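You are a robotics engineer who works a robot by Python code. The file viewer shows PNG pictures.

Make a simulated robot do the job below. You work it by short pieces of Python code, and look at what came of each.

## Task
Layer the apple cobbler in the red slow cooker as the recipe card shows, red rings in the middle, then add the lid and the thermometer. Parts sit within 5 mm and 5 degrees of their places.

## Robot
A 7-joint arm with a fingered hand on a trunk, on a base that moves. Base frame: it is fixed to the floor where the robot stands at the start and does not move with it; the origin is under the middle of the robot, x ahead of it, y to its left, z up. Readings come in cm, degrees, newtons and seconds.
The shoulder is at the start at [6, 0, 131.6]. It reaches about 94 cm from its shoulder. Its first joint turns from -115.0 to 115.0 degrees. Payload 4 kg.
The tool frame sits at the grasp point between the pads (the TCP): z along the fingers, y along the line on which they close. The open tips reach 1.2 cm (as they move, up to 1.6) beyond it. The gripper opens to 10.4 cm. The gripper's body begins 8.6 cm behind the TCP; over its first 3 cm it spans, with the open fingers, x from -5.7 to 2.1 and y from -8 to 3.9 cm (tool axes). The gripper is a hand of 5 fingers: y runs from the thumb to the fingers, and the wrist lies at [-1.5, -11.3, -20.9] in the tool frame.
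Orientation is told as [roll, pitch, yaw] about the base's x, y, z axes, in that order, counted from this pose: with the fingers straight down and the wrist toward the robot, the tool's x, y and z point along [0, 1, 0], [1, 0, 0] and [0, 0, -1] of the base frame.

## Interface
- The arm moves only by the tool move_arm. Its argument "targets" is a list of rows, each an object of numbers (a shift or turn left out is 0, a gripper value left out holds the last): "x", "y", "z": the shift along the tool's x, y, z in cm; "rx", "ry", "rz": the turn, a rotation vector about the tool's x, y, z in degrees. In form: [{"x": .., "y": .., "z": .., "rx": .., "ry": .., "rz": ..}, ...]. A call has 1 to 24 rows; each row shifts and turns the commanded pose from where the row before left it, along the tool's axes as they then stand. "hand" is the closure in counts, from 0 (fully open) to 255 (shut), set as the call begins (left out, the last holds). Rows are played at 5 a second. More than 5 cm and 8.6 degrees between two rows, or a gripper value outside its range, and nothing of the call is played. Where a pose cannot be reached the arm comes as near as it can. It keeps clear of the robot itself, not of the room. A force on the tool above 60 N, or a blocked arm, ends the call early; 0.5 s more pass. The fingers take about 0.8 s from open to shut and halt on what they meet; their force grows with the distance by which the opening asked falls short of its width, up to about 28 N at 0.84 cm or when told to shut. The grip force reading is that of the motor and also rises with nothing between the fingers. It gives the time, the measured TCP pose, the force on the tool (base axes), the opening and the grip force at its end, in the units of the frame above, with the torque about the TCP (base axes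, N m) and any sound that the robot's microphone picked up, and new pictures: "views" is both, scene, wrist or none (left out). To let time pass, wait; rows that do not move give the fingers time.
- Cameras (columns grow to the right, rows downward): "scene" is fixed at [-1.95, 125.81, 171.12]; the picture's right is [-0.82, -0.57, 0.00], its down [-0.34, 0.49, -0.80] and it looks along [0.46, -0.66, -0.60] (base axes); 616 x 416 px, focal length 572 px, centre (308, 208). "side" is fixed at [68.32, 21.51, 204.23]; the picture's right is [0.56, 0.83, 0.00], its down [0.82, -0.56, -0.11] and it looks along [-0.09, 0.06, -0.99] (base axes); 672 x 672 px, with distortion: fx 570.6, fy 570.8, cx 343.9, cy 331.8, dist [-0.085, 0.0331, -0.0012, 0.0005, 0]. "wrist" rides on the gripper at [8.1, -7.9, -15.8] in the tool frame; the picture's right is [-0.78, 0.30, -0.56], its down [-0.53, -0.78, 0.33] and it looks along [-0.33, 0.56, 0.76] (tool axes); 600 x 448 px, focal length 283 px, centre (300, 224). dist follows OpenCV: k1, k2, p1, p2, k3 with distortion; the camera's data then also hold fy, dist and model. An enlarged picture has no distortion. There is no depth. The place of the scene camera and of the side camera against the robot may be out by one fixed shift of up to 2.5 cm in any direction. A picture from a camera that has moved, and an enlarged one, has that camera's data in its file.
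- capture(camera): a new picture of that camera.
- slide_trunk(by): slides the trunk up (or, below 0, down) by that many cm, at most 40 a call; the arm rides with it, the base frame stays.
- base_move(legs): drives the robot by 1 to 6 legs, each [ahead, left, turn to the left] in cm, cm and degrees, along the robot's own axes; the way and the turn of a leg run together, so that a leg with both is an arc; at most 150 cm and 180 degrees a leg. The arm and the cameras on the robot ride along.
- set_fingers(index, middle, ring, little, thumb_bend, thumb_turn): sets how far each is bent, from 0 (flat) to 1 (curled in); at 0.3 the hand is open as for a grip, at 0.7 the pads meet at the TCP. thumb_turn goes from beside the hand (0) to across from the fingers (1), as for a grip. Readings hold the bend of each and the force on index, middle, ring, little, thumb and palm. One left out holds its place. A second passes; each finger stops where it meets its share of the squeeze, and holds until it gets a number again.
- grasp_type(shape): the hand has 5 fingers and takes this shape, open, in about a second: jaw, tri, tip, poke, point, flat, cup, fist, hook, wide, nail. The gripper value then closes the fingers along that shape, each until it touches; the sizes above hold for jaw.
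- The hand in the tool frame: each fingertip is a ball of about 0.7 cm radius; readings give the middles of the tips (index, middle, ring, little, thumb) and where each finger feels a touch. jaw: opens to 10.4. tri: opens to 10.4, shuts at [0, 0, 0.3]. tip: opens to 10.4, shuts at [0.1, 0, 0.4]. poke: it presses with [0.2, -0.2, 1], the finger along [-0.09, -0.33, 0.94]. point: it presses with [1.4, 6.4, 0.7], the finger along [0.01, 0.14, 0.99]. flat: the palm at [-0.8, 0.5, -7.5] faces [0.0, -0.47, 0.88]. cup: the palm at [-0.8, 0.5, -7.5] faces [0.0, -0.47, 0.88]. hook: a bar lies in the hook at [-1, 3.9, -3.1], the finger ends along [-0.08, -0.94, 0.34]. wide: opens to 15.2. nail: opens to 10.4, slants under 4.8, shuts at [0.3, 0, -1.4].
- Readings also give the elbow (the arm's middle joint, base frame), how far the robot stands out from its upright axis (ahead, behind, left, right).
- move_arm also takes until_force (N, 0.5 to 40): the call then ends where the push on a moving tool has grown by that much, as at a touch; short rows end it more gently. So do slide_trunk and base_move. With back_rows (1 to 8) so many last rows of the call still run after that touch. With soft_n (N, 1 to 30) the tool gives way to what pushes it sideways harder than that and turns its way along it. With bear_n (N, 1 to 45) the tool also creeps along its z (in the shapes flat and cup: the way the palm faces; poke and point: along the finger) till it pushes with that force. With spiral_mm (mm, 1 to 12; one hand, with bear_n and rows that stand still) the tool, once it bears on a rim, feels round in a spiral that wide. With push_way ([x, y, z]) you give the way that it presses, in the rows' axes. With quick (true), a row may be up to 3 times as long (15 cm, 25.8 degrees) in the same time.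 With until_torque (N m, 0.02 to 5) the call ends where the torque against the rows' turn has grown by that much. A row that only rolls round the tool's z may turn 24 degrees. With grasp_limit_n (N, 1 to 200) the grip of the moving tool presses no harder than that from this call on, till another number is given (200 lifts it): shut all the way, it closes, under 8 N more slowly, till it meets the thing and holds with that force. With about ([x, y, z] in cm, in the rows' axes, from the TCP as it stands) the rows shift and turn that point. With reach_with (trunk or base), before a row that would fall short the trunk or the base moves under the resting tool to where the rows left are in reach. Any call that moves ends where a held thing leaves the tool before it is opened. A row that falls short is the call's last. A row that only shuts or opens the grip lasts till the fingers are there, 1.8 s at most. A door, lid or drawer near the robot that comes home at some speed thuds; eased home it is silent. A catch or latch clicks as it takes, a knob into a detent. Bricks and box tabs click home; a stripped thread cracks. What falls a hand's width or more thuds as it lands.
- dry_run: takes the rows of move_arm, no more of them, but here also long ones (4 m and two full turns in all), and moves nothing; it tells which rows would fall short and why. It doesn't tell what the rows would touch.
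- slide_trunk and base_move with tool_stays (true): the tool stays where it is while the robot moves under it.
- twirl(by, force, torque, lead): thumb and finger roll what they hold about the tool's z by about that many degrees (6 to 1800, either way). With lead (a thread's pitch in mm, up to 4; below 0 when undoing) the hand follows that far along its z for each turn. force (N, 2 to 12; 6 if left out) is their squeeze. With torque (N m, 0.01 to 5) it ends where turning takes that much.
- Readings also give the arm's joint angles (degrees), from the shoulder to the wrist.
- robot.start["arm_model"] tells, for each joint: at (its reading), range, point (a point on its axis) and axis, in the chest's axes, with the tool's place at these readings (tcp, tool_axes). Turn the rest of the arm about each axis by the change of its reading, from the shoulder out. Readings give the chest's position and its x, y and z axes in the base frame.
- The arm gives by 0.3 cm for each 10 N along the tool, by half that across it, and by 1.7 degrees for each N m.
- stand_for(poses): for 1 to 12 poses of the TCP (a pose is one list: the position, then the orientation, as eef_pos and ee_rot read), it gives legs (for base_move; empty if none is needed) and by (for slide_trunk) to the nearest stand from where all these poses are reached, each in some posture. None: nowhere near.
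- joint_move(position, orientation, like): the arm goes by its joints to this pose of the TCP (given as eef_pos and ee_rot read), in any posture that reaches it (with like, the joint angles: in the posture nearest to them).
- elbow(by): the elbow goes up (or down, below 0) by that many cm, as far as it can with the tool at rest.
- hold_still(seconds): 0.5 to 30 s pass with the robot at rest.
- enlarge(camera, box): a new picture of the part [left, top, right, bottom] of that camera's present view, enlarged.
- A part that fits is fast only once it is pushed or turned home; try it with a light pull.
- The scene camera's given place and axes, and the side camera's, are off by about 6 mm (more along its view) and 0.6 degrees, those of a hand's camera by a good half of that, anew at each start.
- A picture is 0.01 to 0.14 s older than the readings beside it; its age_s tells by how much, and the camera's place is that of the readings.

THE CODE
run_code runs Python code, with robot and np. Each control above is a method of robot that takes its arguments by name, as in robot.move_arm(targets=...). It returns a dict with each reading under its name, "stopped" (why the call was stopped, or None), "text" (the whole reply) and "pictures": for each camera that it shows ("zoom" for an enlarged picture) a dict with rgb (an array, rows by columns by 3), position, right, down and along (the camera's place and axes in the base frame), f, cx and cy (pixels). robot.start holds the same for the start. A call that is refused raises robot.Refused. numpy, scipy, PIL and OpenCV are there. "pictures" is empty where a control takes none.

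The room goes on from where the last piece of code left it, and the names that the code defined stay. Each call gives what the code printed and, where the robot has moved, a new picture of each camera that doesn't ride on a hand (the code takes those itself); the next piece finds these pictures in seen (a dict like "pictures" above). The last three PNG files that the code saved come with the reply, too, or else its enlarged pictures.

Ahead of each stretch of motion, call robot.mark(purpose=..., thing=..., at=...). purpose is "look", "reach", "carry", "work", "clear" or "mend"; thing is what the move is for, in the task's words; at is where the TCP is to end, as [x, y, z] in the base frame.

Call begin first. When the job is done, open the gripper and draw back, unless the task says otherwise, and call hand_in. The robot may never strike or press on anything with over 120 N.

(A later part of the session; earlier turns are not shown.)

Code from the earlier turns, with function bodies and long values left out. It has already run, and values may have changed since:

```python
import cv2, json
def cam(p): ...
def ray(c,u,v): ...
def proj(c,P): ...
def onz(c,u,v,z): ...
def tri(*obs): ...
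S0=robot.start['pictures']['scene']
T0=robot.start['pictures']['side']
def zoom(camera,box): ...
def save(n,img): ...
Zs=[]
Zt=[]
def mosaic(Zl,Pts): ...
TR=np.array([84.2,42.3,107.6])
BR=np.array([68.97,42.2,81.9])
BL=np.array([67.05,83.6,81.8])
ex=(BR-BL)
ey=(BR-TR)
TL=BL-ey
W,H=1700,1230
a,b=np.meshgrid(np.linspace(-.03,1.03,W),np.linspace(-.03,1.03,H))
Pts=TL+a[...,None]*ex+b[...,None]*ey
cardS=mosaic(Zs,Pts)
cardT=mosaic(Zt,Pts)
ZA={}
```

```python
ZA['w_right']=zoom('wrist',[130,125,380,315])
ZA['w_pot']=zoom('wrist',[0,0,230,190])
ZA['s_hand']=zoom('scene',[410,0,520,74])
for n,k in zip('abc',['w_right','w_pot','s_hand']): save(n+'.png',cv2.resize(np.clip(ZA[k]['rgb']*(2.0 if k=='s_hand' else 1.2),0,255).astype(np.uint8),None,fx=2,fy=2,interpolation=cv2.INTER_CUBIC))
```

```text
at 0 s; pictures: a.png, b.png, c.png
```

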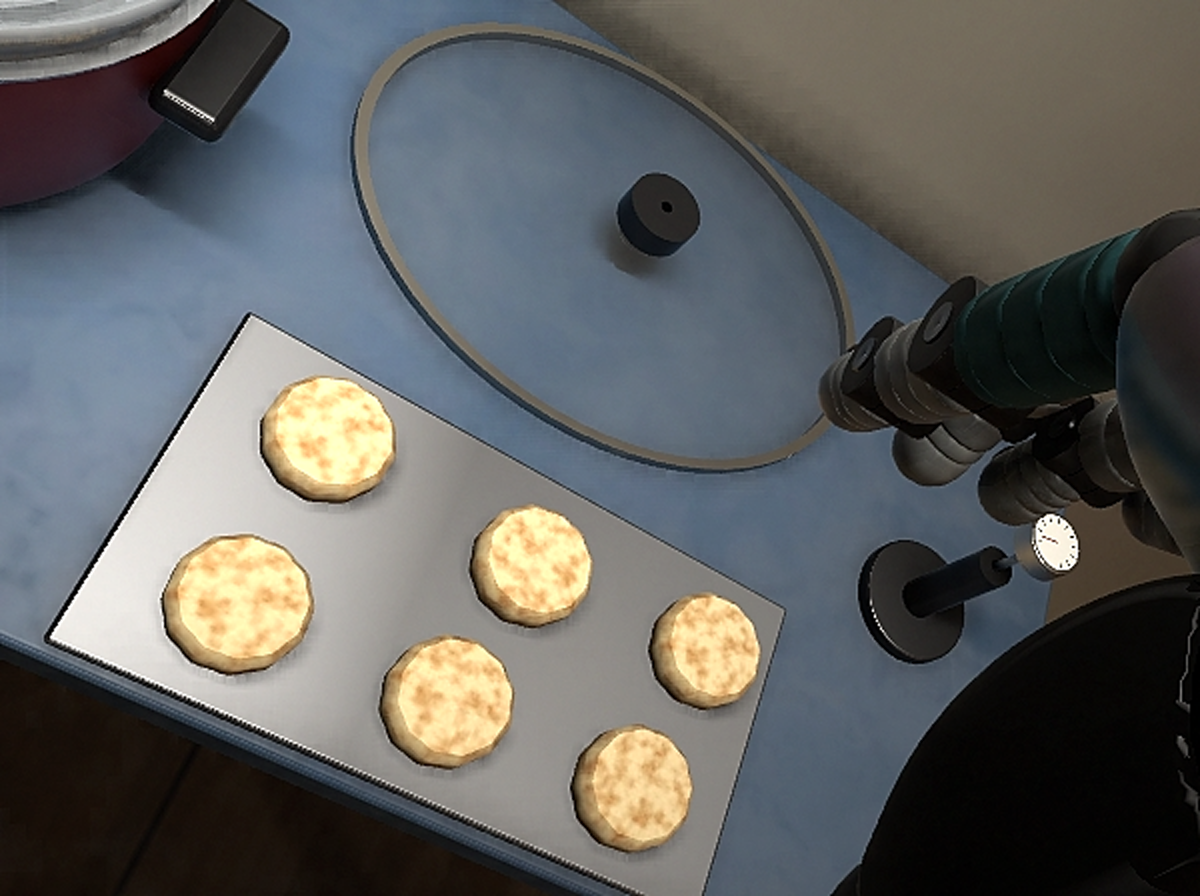

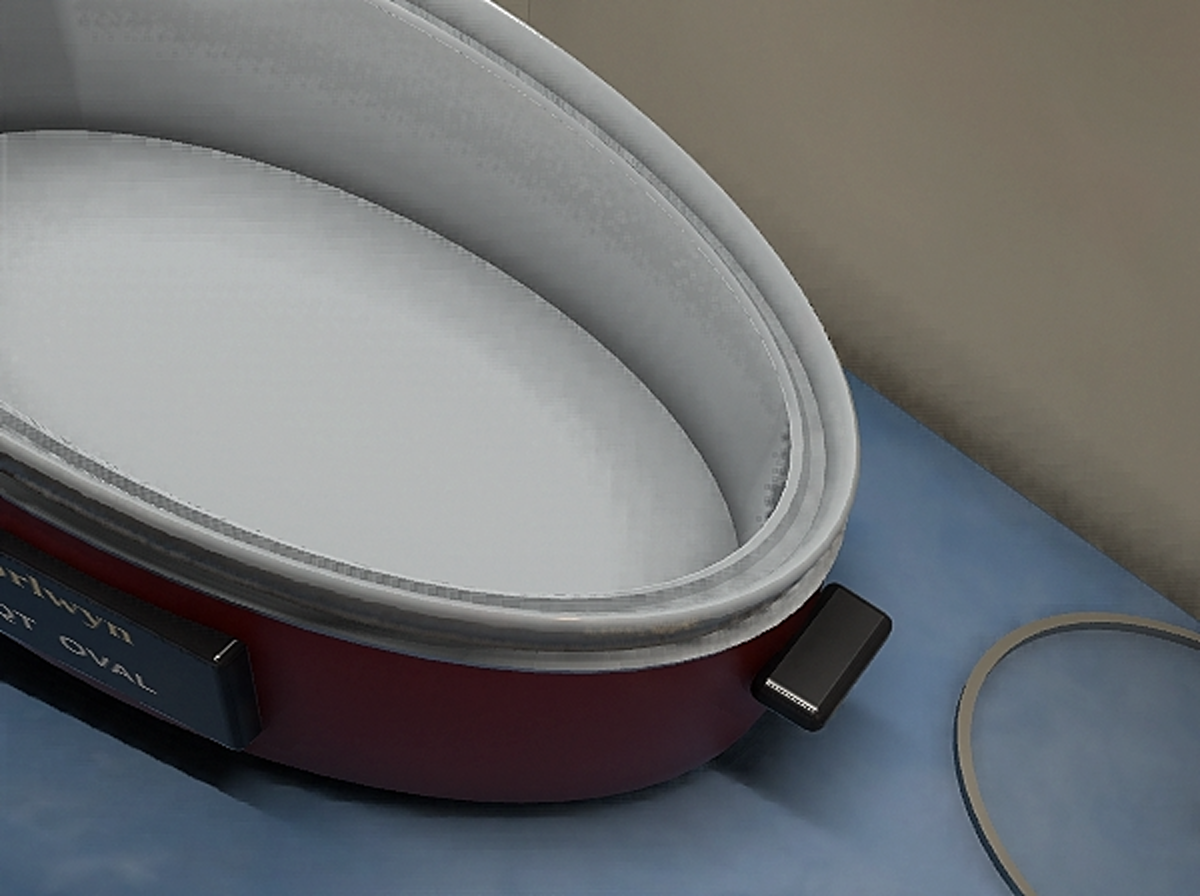

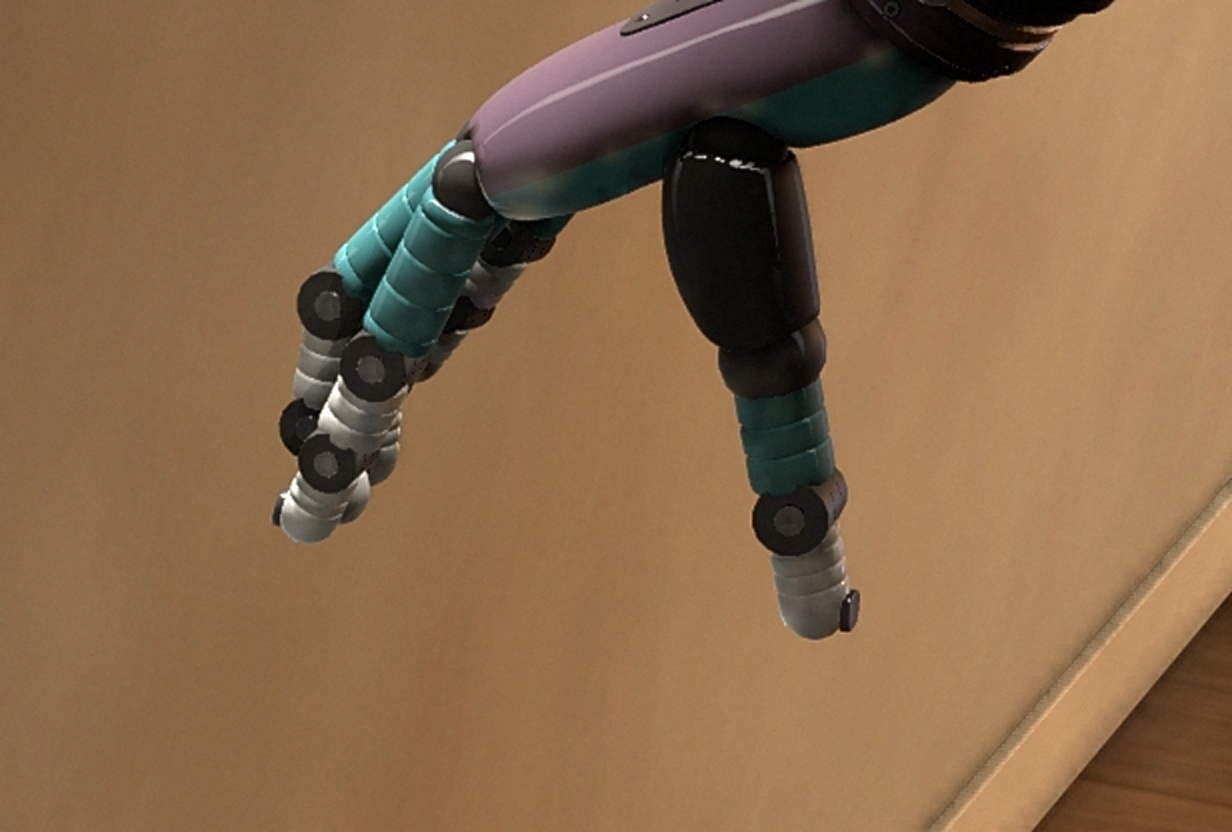

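```python
from scipy.spatial.transform import Rotation as Rot
from scipy.optimize import least_squares
R0=np.array([[0,1,0],[1,0,0],[0,0,-1.]]).T
def Rof(rpy): return Rot.from_euler('xyz',rpy,degrees=True).as_matrix()@R0
def rpyof(R): return Rot.from_matrix(R@R0.T).as_euler('xyz',degrees=True)
st=robot.start
for k in ZA:
    ZA[k]['kind']={'s':'scene','t':'side','w':'wrist'}[k[0]]
    if k[0]=='w': ZA[k]['tcp']=np.array(st['eef_pos']);ZA[k]['R']=Rof(st['ee_rot'])
OBS=[] # (name, pic, u, v, sigma(px of zoom))
def add(pic,d,sc=2,sig=1.0):
    for n,(u,v) in d.items(): OBS.append((n,pic,u/sc,v/sc,sig))
add(ZA['s_board'],dict(R1=(926,116),R2=(739,187),G1=(616,288),G2=(737,360),G3=(571,446),G4=(430,574),B1=(820,55),B2=(790,99),Y1=(899,210),Y2=(849,243),Y3=(563,601),Y4=(329,514),cardBR=(722,21),cardBL=(126,589)))
add(ZA['t_board'],dict(R1=(199,870),R2=(479,824),G1=(680,706),G2=(572,535),G3=(795,475),G4=(990,349),B1=(285,1065),B2=(354,991),Y1=(290,725),Y2=(371,693),Y3=(853,280),Y4=(1082,492),cardBR=(366,1270),cardBL=(1294,544)))
add(ZA['s_right'],dict(knob=(267,359),dial=(696,75),K1=(738,644),K2=(559,595),K3=(824,546),K4=(678,494),K5=(905,455),K6=(757,402),tr1=(773,772),tr2=(416,669),tr3=(1028,466),tr4=(697,381),tb1=(1168,329),tb2=(358,134)))
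add(ZA['t_right'],dict(knob=(923,727),dial=(360,898),K1=(749,165),K2=(847,296),K3=(601,281),K4=(670,411),K5=(451,397),K6=(519,537),tr1=(795,41),tr2=(984,290),tr3=(332,399),tr4=(519,656),tb1=(51,600),tb2=(558,1329)))
add(ZA['w_right'],dict(knob=(667,207),dial=(1055,543),K1=(243,597),K2=(333,432),K3=(456,698),K4=(539,560),K5=(641,787),K6=(715,646),tr1=(50,638),tr2=(251,314),tr4=(785,609)),sig=1.2)
KNOWN={}
Rs=Rof(st['ee_rot']);ft=np.array(st['eef_pos'])+np.array(st['fingertips'])@Rs.T
KNOWN['i0']=ft[0];KNOWN['t0']=ft[4];KNOWN['m0']=ft[1];KNOWN['r0']=ft[2]
add(ZA['s_hand'],dict(i0=(309,514),t0=(812,606)),sig=3)
add(ZA['w_right'],dict(i0=(853,393),m0=(925,452),r0=(1012,488)),sig=4)
add(ZA['t_right'],dict(i0=(347,205)),sig=4)
GROUPS=[['R1','R2','G1','G2','G3','G4'],['B1','B2'],['Y1','Y2','Y3','Y4'],['K%d'%i for i in range(1,7)],['tr1','tr2','tr3','tr4'],['tb1','tb2','cardBR','cardBL']]
CAL={'scene':np.zeros(6),'side':np.zeros(6),'wrist':np.zeros(6)}
def corr(p,cal=None):
    cal=CAL if cal is None else cal
    k=p['kind'];x=cal[k];c=dict(p)
    dR=Rot.from_rotvec(np.radians(x[3:6])).as_matrix()
    if k=='wrist':
        R=p['R'];dR=R@dR@R.T;c['position']=np.array(p['position'])+R@x[:3]
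    else: c['position']=np.array(p['position'])+x[:3]
    for a in ('right','down','along'): c[a]=dR@np.array(p[a])
    return c
PT={}
def bundle(verbose=True):
    names=sorted({o[0] for o in OBS if o[0] not in KNOWN})
    for n in names:
        if n not in PT: PT[n]=tri(*[(corr(o[1]),o[2],o[3]) for o in OBS if o[0]==n])[0]
    pics={}
    for o in OBS: pics.setdefault(id(o[1]),[o[1],[]])[1].append(o)
    def un(x):
        cal={'scene':x[0:6],'side':x[6:12],'wrist':x[12:18]};P=dict(KNOWN);P.update({n:x[21+3*i:24+3*i] for i,n in enumerate(names)});return cal,x[18:21],P
    def res(x,det=False):
        cal,sh,P=un(x);r=[];dd=[]
        for p,os in pics.values():
            c=corr(p,cal);uv=proj(c,np.array([P[o[0]] for o in os]))
            e=(uv-np.array([[o[2],o[3]] for o in os]))/np.array([[o[4]] for o in os]);r.append(e.ravel())
            if det: dd+=[(o[0],p['kind'],np.round(ee,1)) for o,ee in zip(os,e)]
        for k in('scene','side'): r+=[(cal[k][:3]-sh)/0.6,cal[k][3:]/0.5]
        r+=[sh/1.5,cal['wrist'][:3]/0.3,cal['wrist'][3:]/0.3]
        for g in GROUPS:
            z=np.array([P[n][2] for n in g if n in P]);r.append((z-z.mean())/0.03)
        return dd if det else np.concatenate(r)
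    x0=np.concatenate([CAL['scene'],CAL['side'],CAL['wrist'],np.zeros(3)]+[PT[n] for n in names])
    s=least_squares(res,x0,loss='soft_l1',f_scale=2)
    cal,sh,P=un(s.x);CAL.update(cal);PT.update({n:P[n] for n in names})
    cov=np.linalg.inv(s.jac.T@s.jac);sd=np.sqrt(np.diag(cov))
    if verbose:
        for k in cal: print(k,np.round(cal[k],2))
        print('cost',s.cost,len(s.fun))
        for i,n in enumerate(names): print(n,np.round(P[n],2),np.round(sd[21+3*i:24+3*i],2))
        print([d for d in res(s.x,True) if np.abs(d[2]).max()>1.8])
np.set_printoptions(suppress=True,precision=2,linewidth=160)
bundle()
```

```text
scene [-0.18  0.54 -2.41  0.08 -0.66  0.23]
side [-0.06  0.57 -1.44 -0.13  0.51 -0.14]
wrist [-0.08  0.01 -0.14  0.04 -0.05  0.07]
cost 11.035711267137202 193
B1 [61.68 44.08 82.71] [0.26 0.33 0.28]
B2 [60.93 47.49 82.71] [0.27 0.35 0.28]
G1 [59.22 62.29 83.26] [0.31 0.42 0.28]
G2 [52.25 62.77 83.26] [0.3  0.42 0.28]
G3 [54.88 70.36 83.26] [0.33 0.46 0.28]
G4 [55.08 78.55 83.26] [0.35 0.5  0.28]
K1 [55.53 -3.89 82.76] [0.16 0.18 0.27]
K2 [62.93 -3.38 82.75] [0.19 0.18 0.27]
K3 [ 56.08 -12.33  82.76] [0.17 0.2  0.27]
K4 [ 62.75 -12.83  82.76] [0.19 0.2  0.27]
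K5 [ 56.58 -20.71  82.76] [0.18 0.23 0.27]
K6 [ 63.59 -21.44  82.76] [0.21 0.24 0.27]
R1 [54.56 45.44 83.26] [0.25 0.33 0.28]
R2 [58.7  54.22 83.26] [0.28 0.38 0.28]
Y1 [52.16 51.02 82.79] [0.26 0.36 0.29]
Y2 [52.81 53.97 82.79] [0.27 0.38 0.29]
Y3 [50.29 76.35 82.78] [0.34 0.49 0.29]
Y4 [60.9  78.31 82.78] [0.36 0.51 0.29]
cardBL [66.52 84.42 80.41] [0.39 0.55 0.31]
cardBR [68.95 42.65 80.42] [0.28 0.33 0.31]
dial [ 72.42 -31.41  91.34] [0.25 0.29 0.25]
knob [ 80.56 -10.34  84.68] [0.28 0.22 0.3 ]
tb1 [ 53.66 -41.5   80.41] [0.22 0.37 0.31]
tb2 [ 93.29 -39.04  80.41] [0.41 0.38 0.31]
tr1 [51.69  0.57 80.85] [0.16 0.18 0.29]
tr2 [66.28  1.59 80.85] [0.21 0.19 0.29]
tr3 [ 53.36 -25.96  80.85] [0.19 0.27 0.29]
tr4 [ 68.   -24.91  80.86] [0.24 0.26 0.29]
[]
at 0 s; pictures: none, as the robot has not moved
```

```python
from scipy.ndimage import map_coordinates, gaussian_filter
def ell(p,t):
    cx,cy,z,a,b,th=p; th=np.radians(th)  # a along y (rotated by th), b along x
    ex=np.array([np.cos(th),np.sin(th),0]);ey=np.array([-np.sin(th),np.cos(th),0])
    return np.array([cx,cy,z])+np.outer(b*np.cos(t),ex)+np.outer(a*np.sin(t),ey)
def ell_res(p,c,uv):
    P=np.array([onz(c,u,v,p[2]) for u,v in uv]);th=np.radians(p[5]);d=P[:,:2]-p[:2]
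    x=d[:,0]*np.cos(th)+d[:,1]*np.sin(th);y=-d[:,0]*np.sin(th)+d[:,1]*np.cos(th)
    return (np.sqrt((x/p[4])**2+(y/p[3])**2)-1)*np.hypot(x,y)
def fit_ell(p0,data,fix={}):
    def f(p):
        p=p.copy()
        for k,v in fix.items(): p[k]=v
        return np.concatenate([ell_res(p,corr(c),np.array(uv)) for c,uv in data])
    s=least_squares(f,np.array(p0,float),loss='soft_l1',f_scale=0.05);p=s.x
    for k,v in fix.items(): p[k]=v
    return p,np.std(s.fun)
h=lambda L:np.array(L)/2
fl_t=h([(760,257),(900,279),(1020,360),(1085,470),(1104,590),(1075,730),(990,875),(870,990),(720,1063),(570,1086),(430,1063),(320,990),(250,870),(233,750),(260,610),(340,470),(450,365),(600,283)])
fl_s=h([(340,463),(400,411),(500,359),(640,331),(740,341),(800,365),(848,397)])
fl_w=h([(60,129),(200,145),(400,215),(560,310),(660,398),(720,485),(738,540)])
floor,e=fit_ell([70,22,83,12,9,3],[(ZA['t_pot'],fl_t),(ZA['s_pot'],fl_s),(ZA['w_pot'],fl_w)]);print('floor',floor,e)
rim_t=h([(790,144),(950,168),(1080,235),(1180,345),(1234,540),(1210,710),(1130,880),(1000,1035),(820,1160),(580,1210),(400,1188),(260,1120),(135,945),(111,800),(150,610),(260,420),(400,285),(530,208),(650,163)])
rim_s=h([(231,365),(260,285),(340,212),(480,133),(660,102),(800,120),(900,178),(945,265)])
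rim_w=h([(490,0),(620,95),(740,205),(830,335),(860,440)])
rim,e=fit_ell([70,22,93,14,11,3],[(ZA['t_pot'],rim_t),(ZA['s_pot'],rim_s),(ZA['w_pot'],rim_w)]);print('rim',rim,e)
in_t=h([(780,221),(900,238),(1030,310),(1120,430),(1153,580),(1120,740),(1040,880),(900,1020),(750,1103),(570,1133),(420,1108),(290,1030),(212,900),(192,770),(222,610),(310,460),(430,340),(600,250)])
in_s=h([(283,385),(310,315),(400,234),(520,178),(660,156),(780,174),(860,220),(895,290),(870,368),(790,443)])
in_w=h([(380,0),(530,95),(650,193),(740,295),(788,410),(780,500),(720,560),(600,597)])
inn,e=fit_ell([70,22,91,14,11,3],[(ZA['t_pot'],in_t),(ZA['s_pot'],in_s),(ZA['w_pot'],in_w)]);print('inner',inn,e)
lid_t=h([(1000,435),(1120,463),(1195,540),(1218,640),(1190,770),(1110,885),(990,958),(870,981),(750,950),(680,875),(656,770),(680,660),(760,540),(880,460)])
lid_s=h([(310,295),(430,310),(510,355),(539,420),(120,333),(30,395)])
lid_w=h([(490,22),(400,50),(355,130),(380,250),(470,365),(600,445),(720,472),(800,450),(850,310),(800,200),(700,105),(600,45)])
lid,e=fit_ell([80,-10,81,13,10,3],[(ZA['t_right'],lid_t),(ZA['s_right'],lid_s),(ZA['w_right'],lid_w)]);print('lid',lid,e)
def overlay(pic,curves,sc=2,gain=1):
    im=cv2.resize(np.clip(pic['rgb']*float(gain),0,255).astype(np.uint8),None,fx=sc,fy=sc,interpolation=cv2.INTER_CUBIC);c=corr(pic)
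    for P in curves:
        for u,v in proj(c,np.atleast_2d(P))*sc:
            if abs(u)<5000 and abs(v)<5000: cv2.circle(im,(int(u*16-8),int(v*16-8)),20,(255,0,255),-1,cv2.LINE_AA,4)
    return im
tt=np.linspace(0,2*np.pi,90,endpoint=False)
cur=[ell(p,tt) for p in(floor,rim,inn,lid)]
save('a.png',overlay(ZA['t_pot'],cur));save('b.png',overlay(ZA['s_pot'],cur));save('c.png',overlay(ZA['w_pot'],cur))
```

```text
floor [69.73 22.8  84.04 12.37  9.85  3.38] 0.10620102618686837
rim [69.8  22.78 92.82 14.8  11.63  3.44] 0.13621326244602364
inner [69.8  22.77 91.62 12.68 10.15  3.25] 0.17044255593295574
lid [ 80.47 -10.3   80.99  13.68  10.84   3.31] 0.09662867198426822
at 0 s; pictures: a.png, b.png, c.png
```

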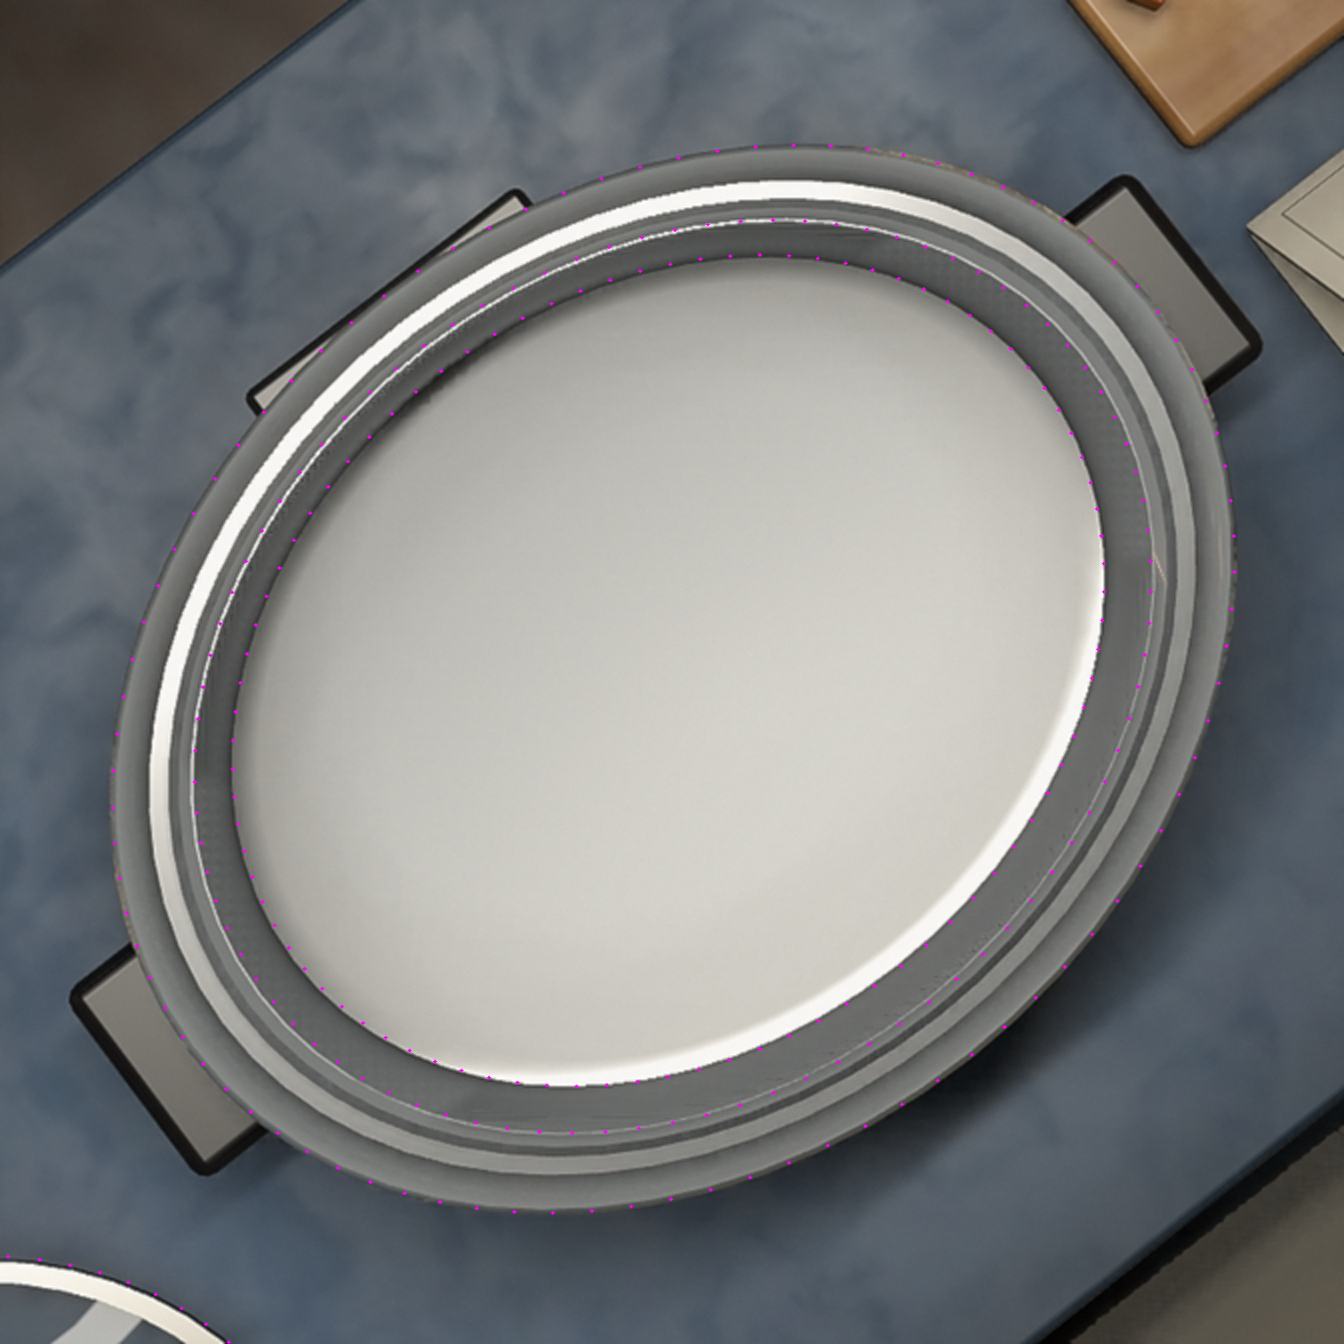

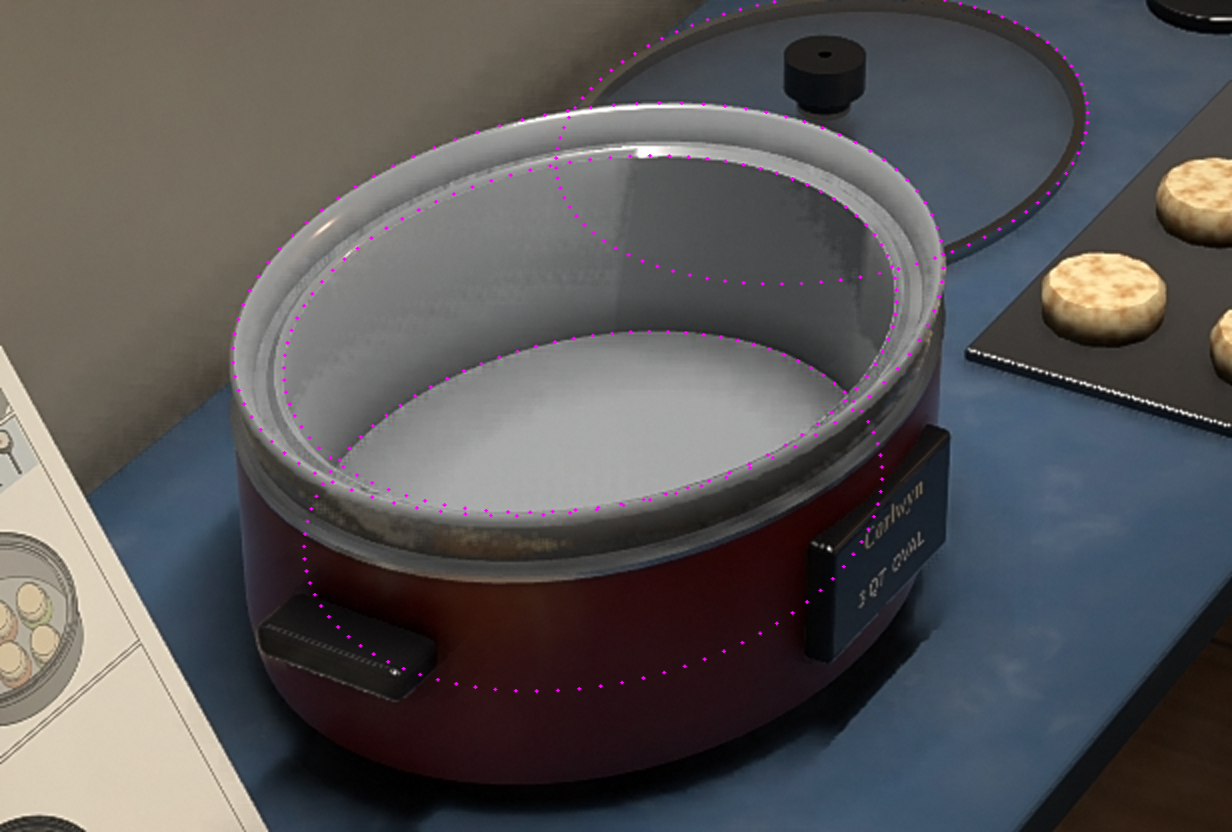

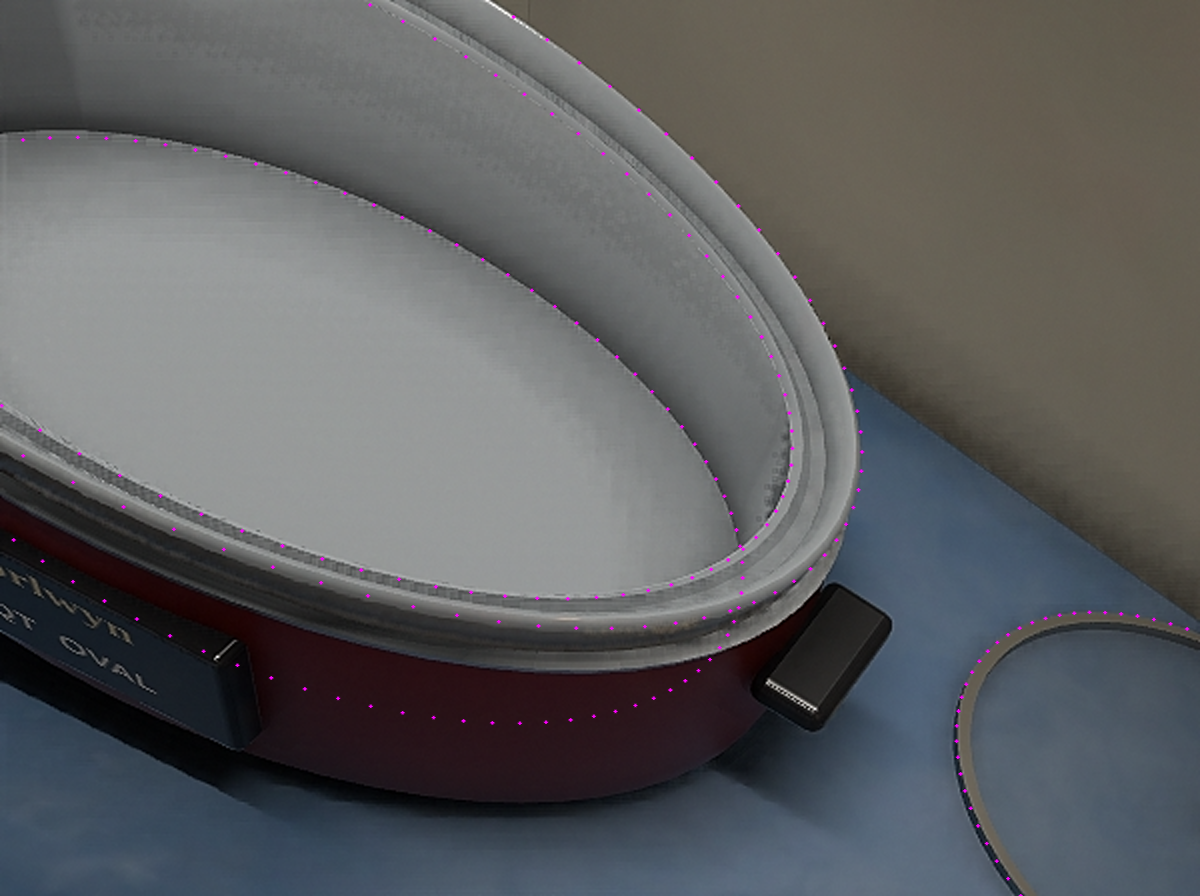

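```python
# card frame corners from the mosaics -> rays -> triangulate with calibrated cameras
def mos_to_P(u,v):
    a=-.03+1.06*u/(W-1); b=-.03+1.06*v/(H-1); return TL+a*ex+b*ey
S0['kind']='scene';T0['kind']='side'
cs=[(82,181),(1645,174),(1675,1201),(111,1211)];ct=[(40,137),(1592,109),(1620,1096),(75,1132)]
FC=[]
for a_,b_ in zip(cs,ct):
    p,e=tri((corr(S0),*proj(S0,mos_to_P(*a_))),(corr(T0),*proj(T0,mos_to_P(*b_))));FC.append(p);print(p,e)
FC=np.array(FC)
print([np.linalg.norm(FC[i]-FC[(i+1)%4]) for i in range(4)])
ux=(FC[1]-FC[0]+FC[2]-FC[3]);ux/=np.linalg.norm(ux);uy=(FC[3]-FC[0]+FC[2]-FC[1]);uy/=np.linalg.norm(uy);print(ux,uy,ux@uy)
for z in Zs: z['kind']='scene'
for z in Zt: z['kind']='side'
def cardview(Zl,x0,y0,w,hh,ppc=100):
    a,b=np.meshgrid(x0+np.arange(int(w*ppc))/ppc,y0+np.arange(int(hh*ppc))/ppc)
    return mosaic([corr(z) for z in Zl],FC[0]+a[...,None]*ux+b[...,None]*uy)
zs2=zoom('scene',[183,210,285,279]);zs2['kind']='scene'
zt2=zoom('side',[425,270,537,382]);zt2['kind']='side'
topS=cardview([zs2],25,17,11,9,120);topT=cardview([zt2],25,17,11,9,120)
save('a.png',np.clip(topS*1.5,0,255));save('b.png',np.clip(topT*1.5,0,255))
```

```text
[ 80.15  84.27 103.52] [0.02, 0.02]
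[ 82.37  44.29 103.66] [0.01, 0.01]
[69.16 43.57 81.16] [0.02, 0.02]
[66.91 83.53 81.03] [0.02, 0.02]
[np.float64(40.03765270504658), np.float64(26.098531951298227), np.float64(40.01908753541513), np.float64(26.10689468623049)]
[ 0.06 -1.    0.  ] [-0.51 -0.03 -0.86] -0.0033942938499724414
at 0 s; pictures: a.png, b.png
```

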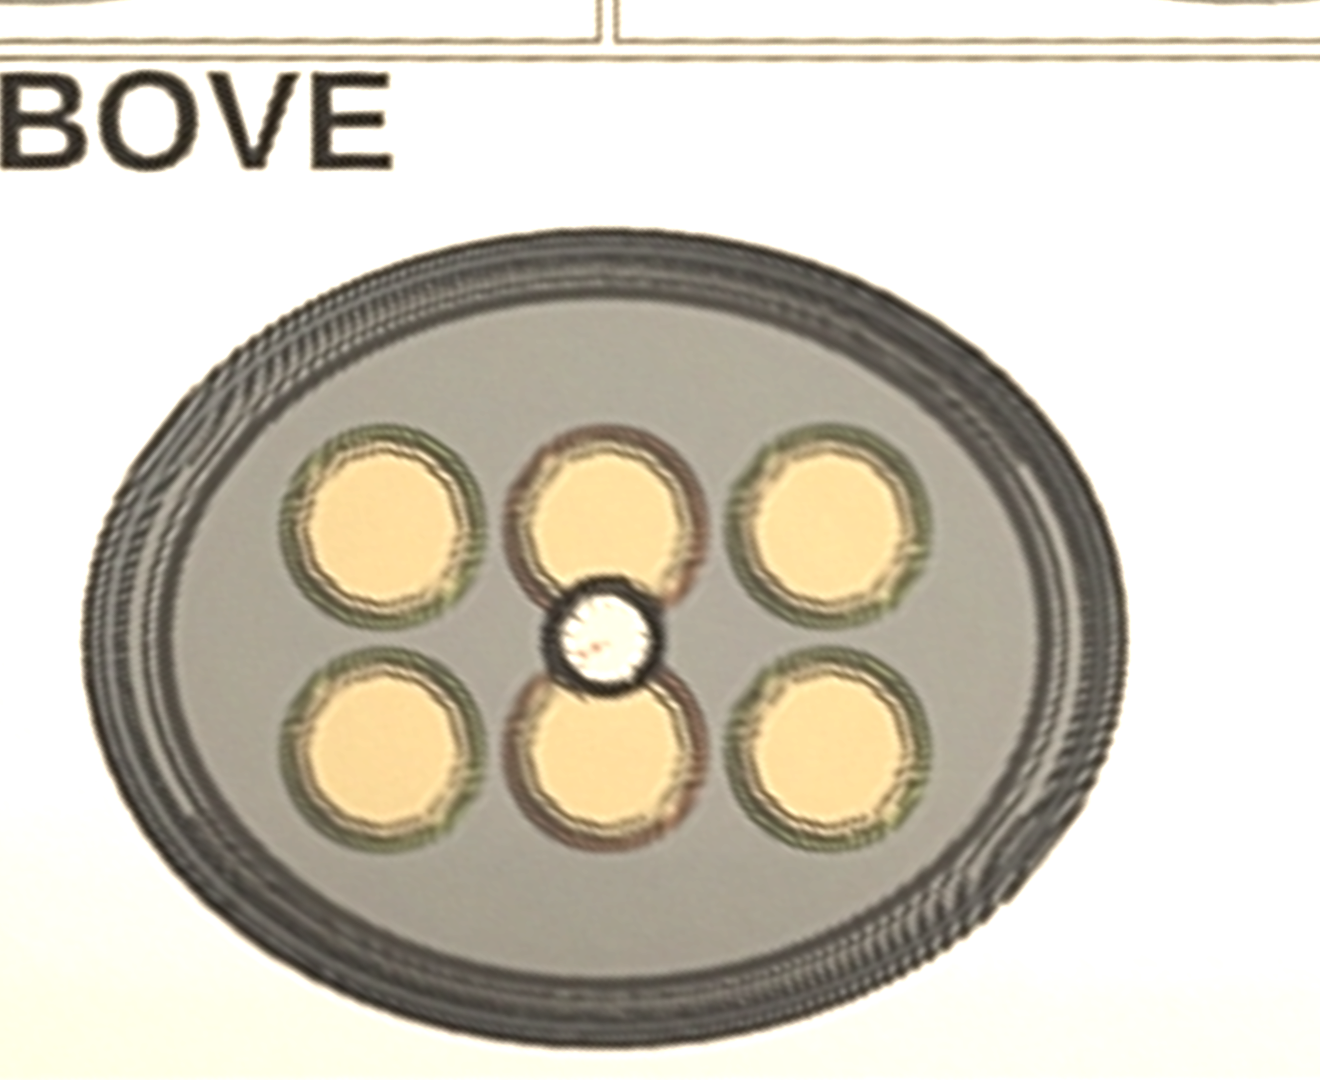

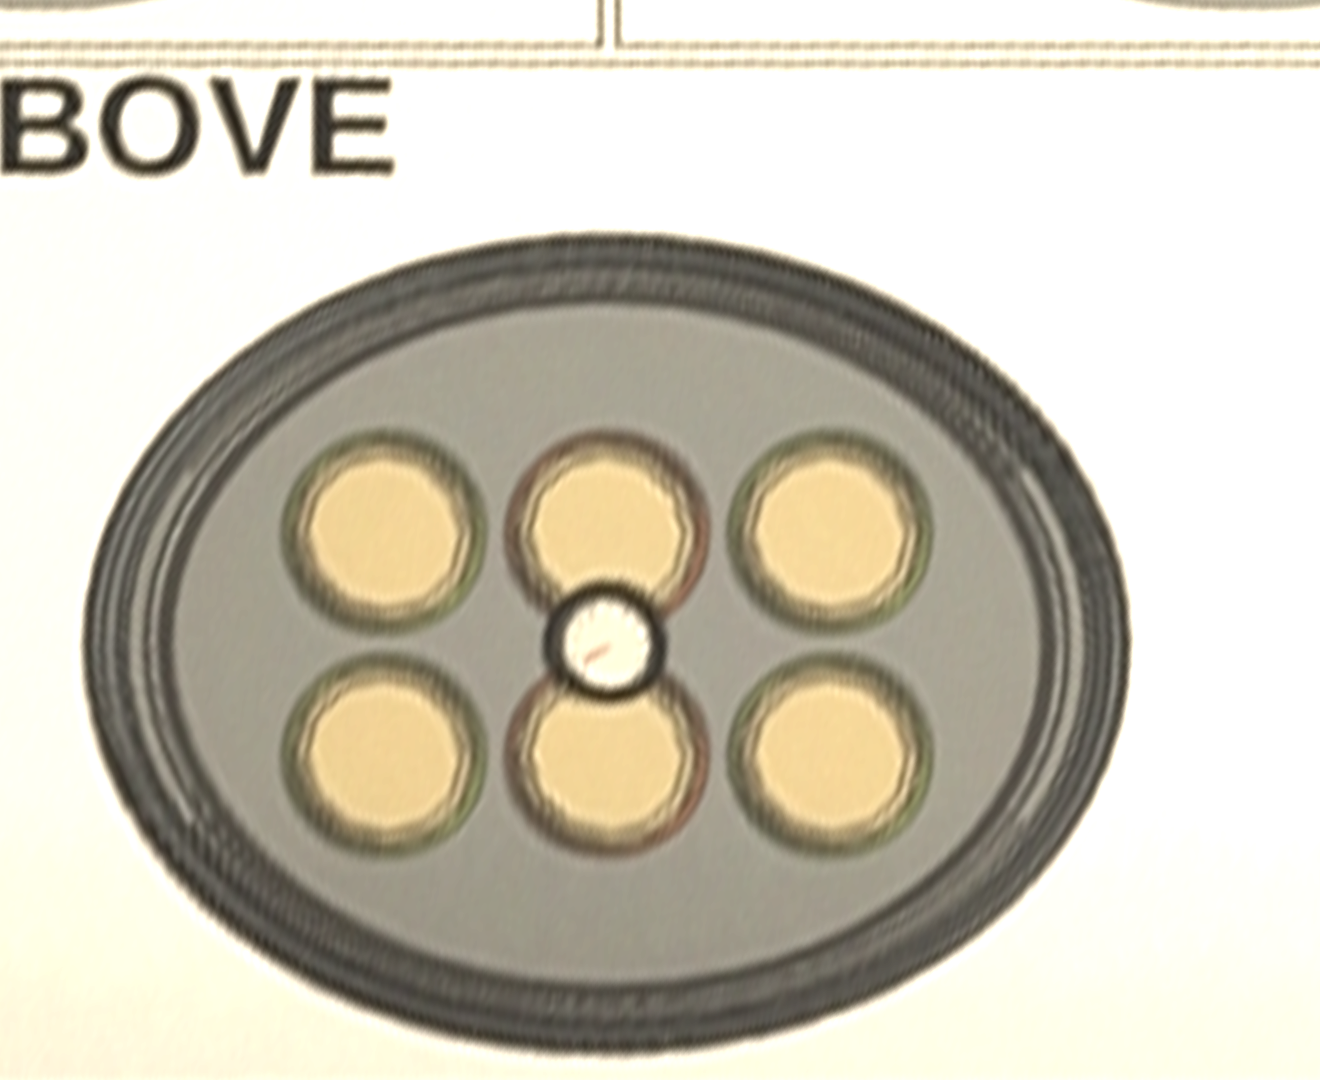

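```python
def zoomP(camera,P,half=None):
    base={'scene':S0,'side':T0}[camera];u,v=proj(corr(base),P)
    w,hh=(102,69) if camera=='scene' else (112,112)
    Wd,Hd=(616,416) if camera=='scene' else (672,672)
    x=int(np.clip(u-w/2,0,Wd-w));y=int(np.clip(v-hh/2,0,Hd-hh))
    z=zoom(camera,[x,y,x+w,y+hh]);z['kind']=camera;return z
def topview(pic,C,z,half=4,ppc=60,grid=True,gain=1.0):
    # up = +x, left = +y
    n=int(2*half*ppc);g=(np.arange(n)+0.5)/ppc-half
    a,b=np.meshgrid(g,g);P=np.stack([C[0]-b,C[1]-a,np.full_like(a,z)],-1)
    uv=proj(corr(pic),P.reshape(-1,3)).reshape(n,n,2).astype(np.float32)-0.5
    im=np.clip(cv2.remap(pic['rgb'],uv[...,0],uv[...,1],cv2.INTER_CUBIC)*float(gain),0,255).astype(np.uint8)
    if grid:
        for i in range(-int(half),int(half)+1):
            for j in range(-int(half),int(half)+1):
                cv2.circle(im,(int((half+i)*ppc),int((half+j)*ppc)),3 if i==j==0 else 1,(255,0,255),-1)
    return im
def sideview(pic,C,half=4,hz=4,ppc=60,gain=1.0):
    c=corr(pic);d=np.array(C)-c['position'];d[2]=0;d/=np.linalg.norm(d);r=np.array([d[1],-d[0],0])
    a,b=np.meshgrid((np.arange(int(2*half*ppc))+.5)/ppc-half,(np.arange(int(2*hz*ppc))+.5)/ppc-hz)
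    P=np.array(C)+a[...,None]*r-b[...,None]*np.array([0,0,1.])
    uv=proj(c,P.reshape(-1,3)).reshape(*a.shape,2).astype(np.float32)-0.5
    im=np.clip(cv2.remap(pic['rgb'],uv[...,0],uv[...,1],cv2.INTER_CUBIC)*float(gain),0,255).astype(np.uint8)
    for i in range(-int(half),int(half)+1):
        for j in range(-int(hz),int(hz)+1):
            cv2.circle(im,(int((half+i)*ppc),int((hz+j)*ppc)),3 if i==j==0 else 1,(255,0,255),-1)
    return im
ZP={}
for n in ['R1','R2','G1','G2','G3','G4','B1','B2','Y1','Y2','Y3','Y4','K1','K2','K3','K4','K5','K6','knob','dial']:
    ZP[n]=(zoomP('side',PT[n]),zoomP('scene',PT[n]))
save('a.png',np.vstack([np.hstack([topview(ZP[n][0],PT[n],PT[n][2]) for n in ['R1','K2','knob']]),np.hstack([sideview(ZP[n][1],PT[n],gain=1.5) for n in ['R1','K2','knob']])]))
save('b.png',np.vstack([np.hstack([topview(ZP[n][0],PT[n],PT[n][2],2,100) for n in L]) for L in (['B1','B2','Y1'],['Y2','Y3','Y4'])]))
save('c.png',np.hstack([sideview(ZP['dial'][1],PT['dial']-[0,0,5],4,8,60,1.8),np.vstack([topview(ZP['dial'][0],PT['dial'],PT['dial'][2],2,120),sideview(ZP['Y3'][1],PT['Y3'],2,2,120,1.3)])]))
```

```text
at 0 s; pictures: a.png, b.png, c.png
```

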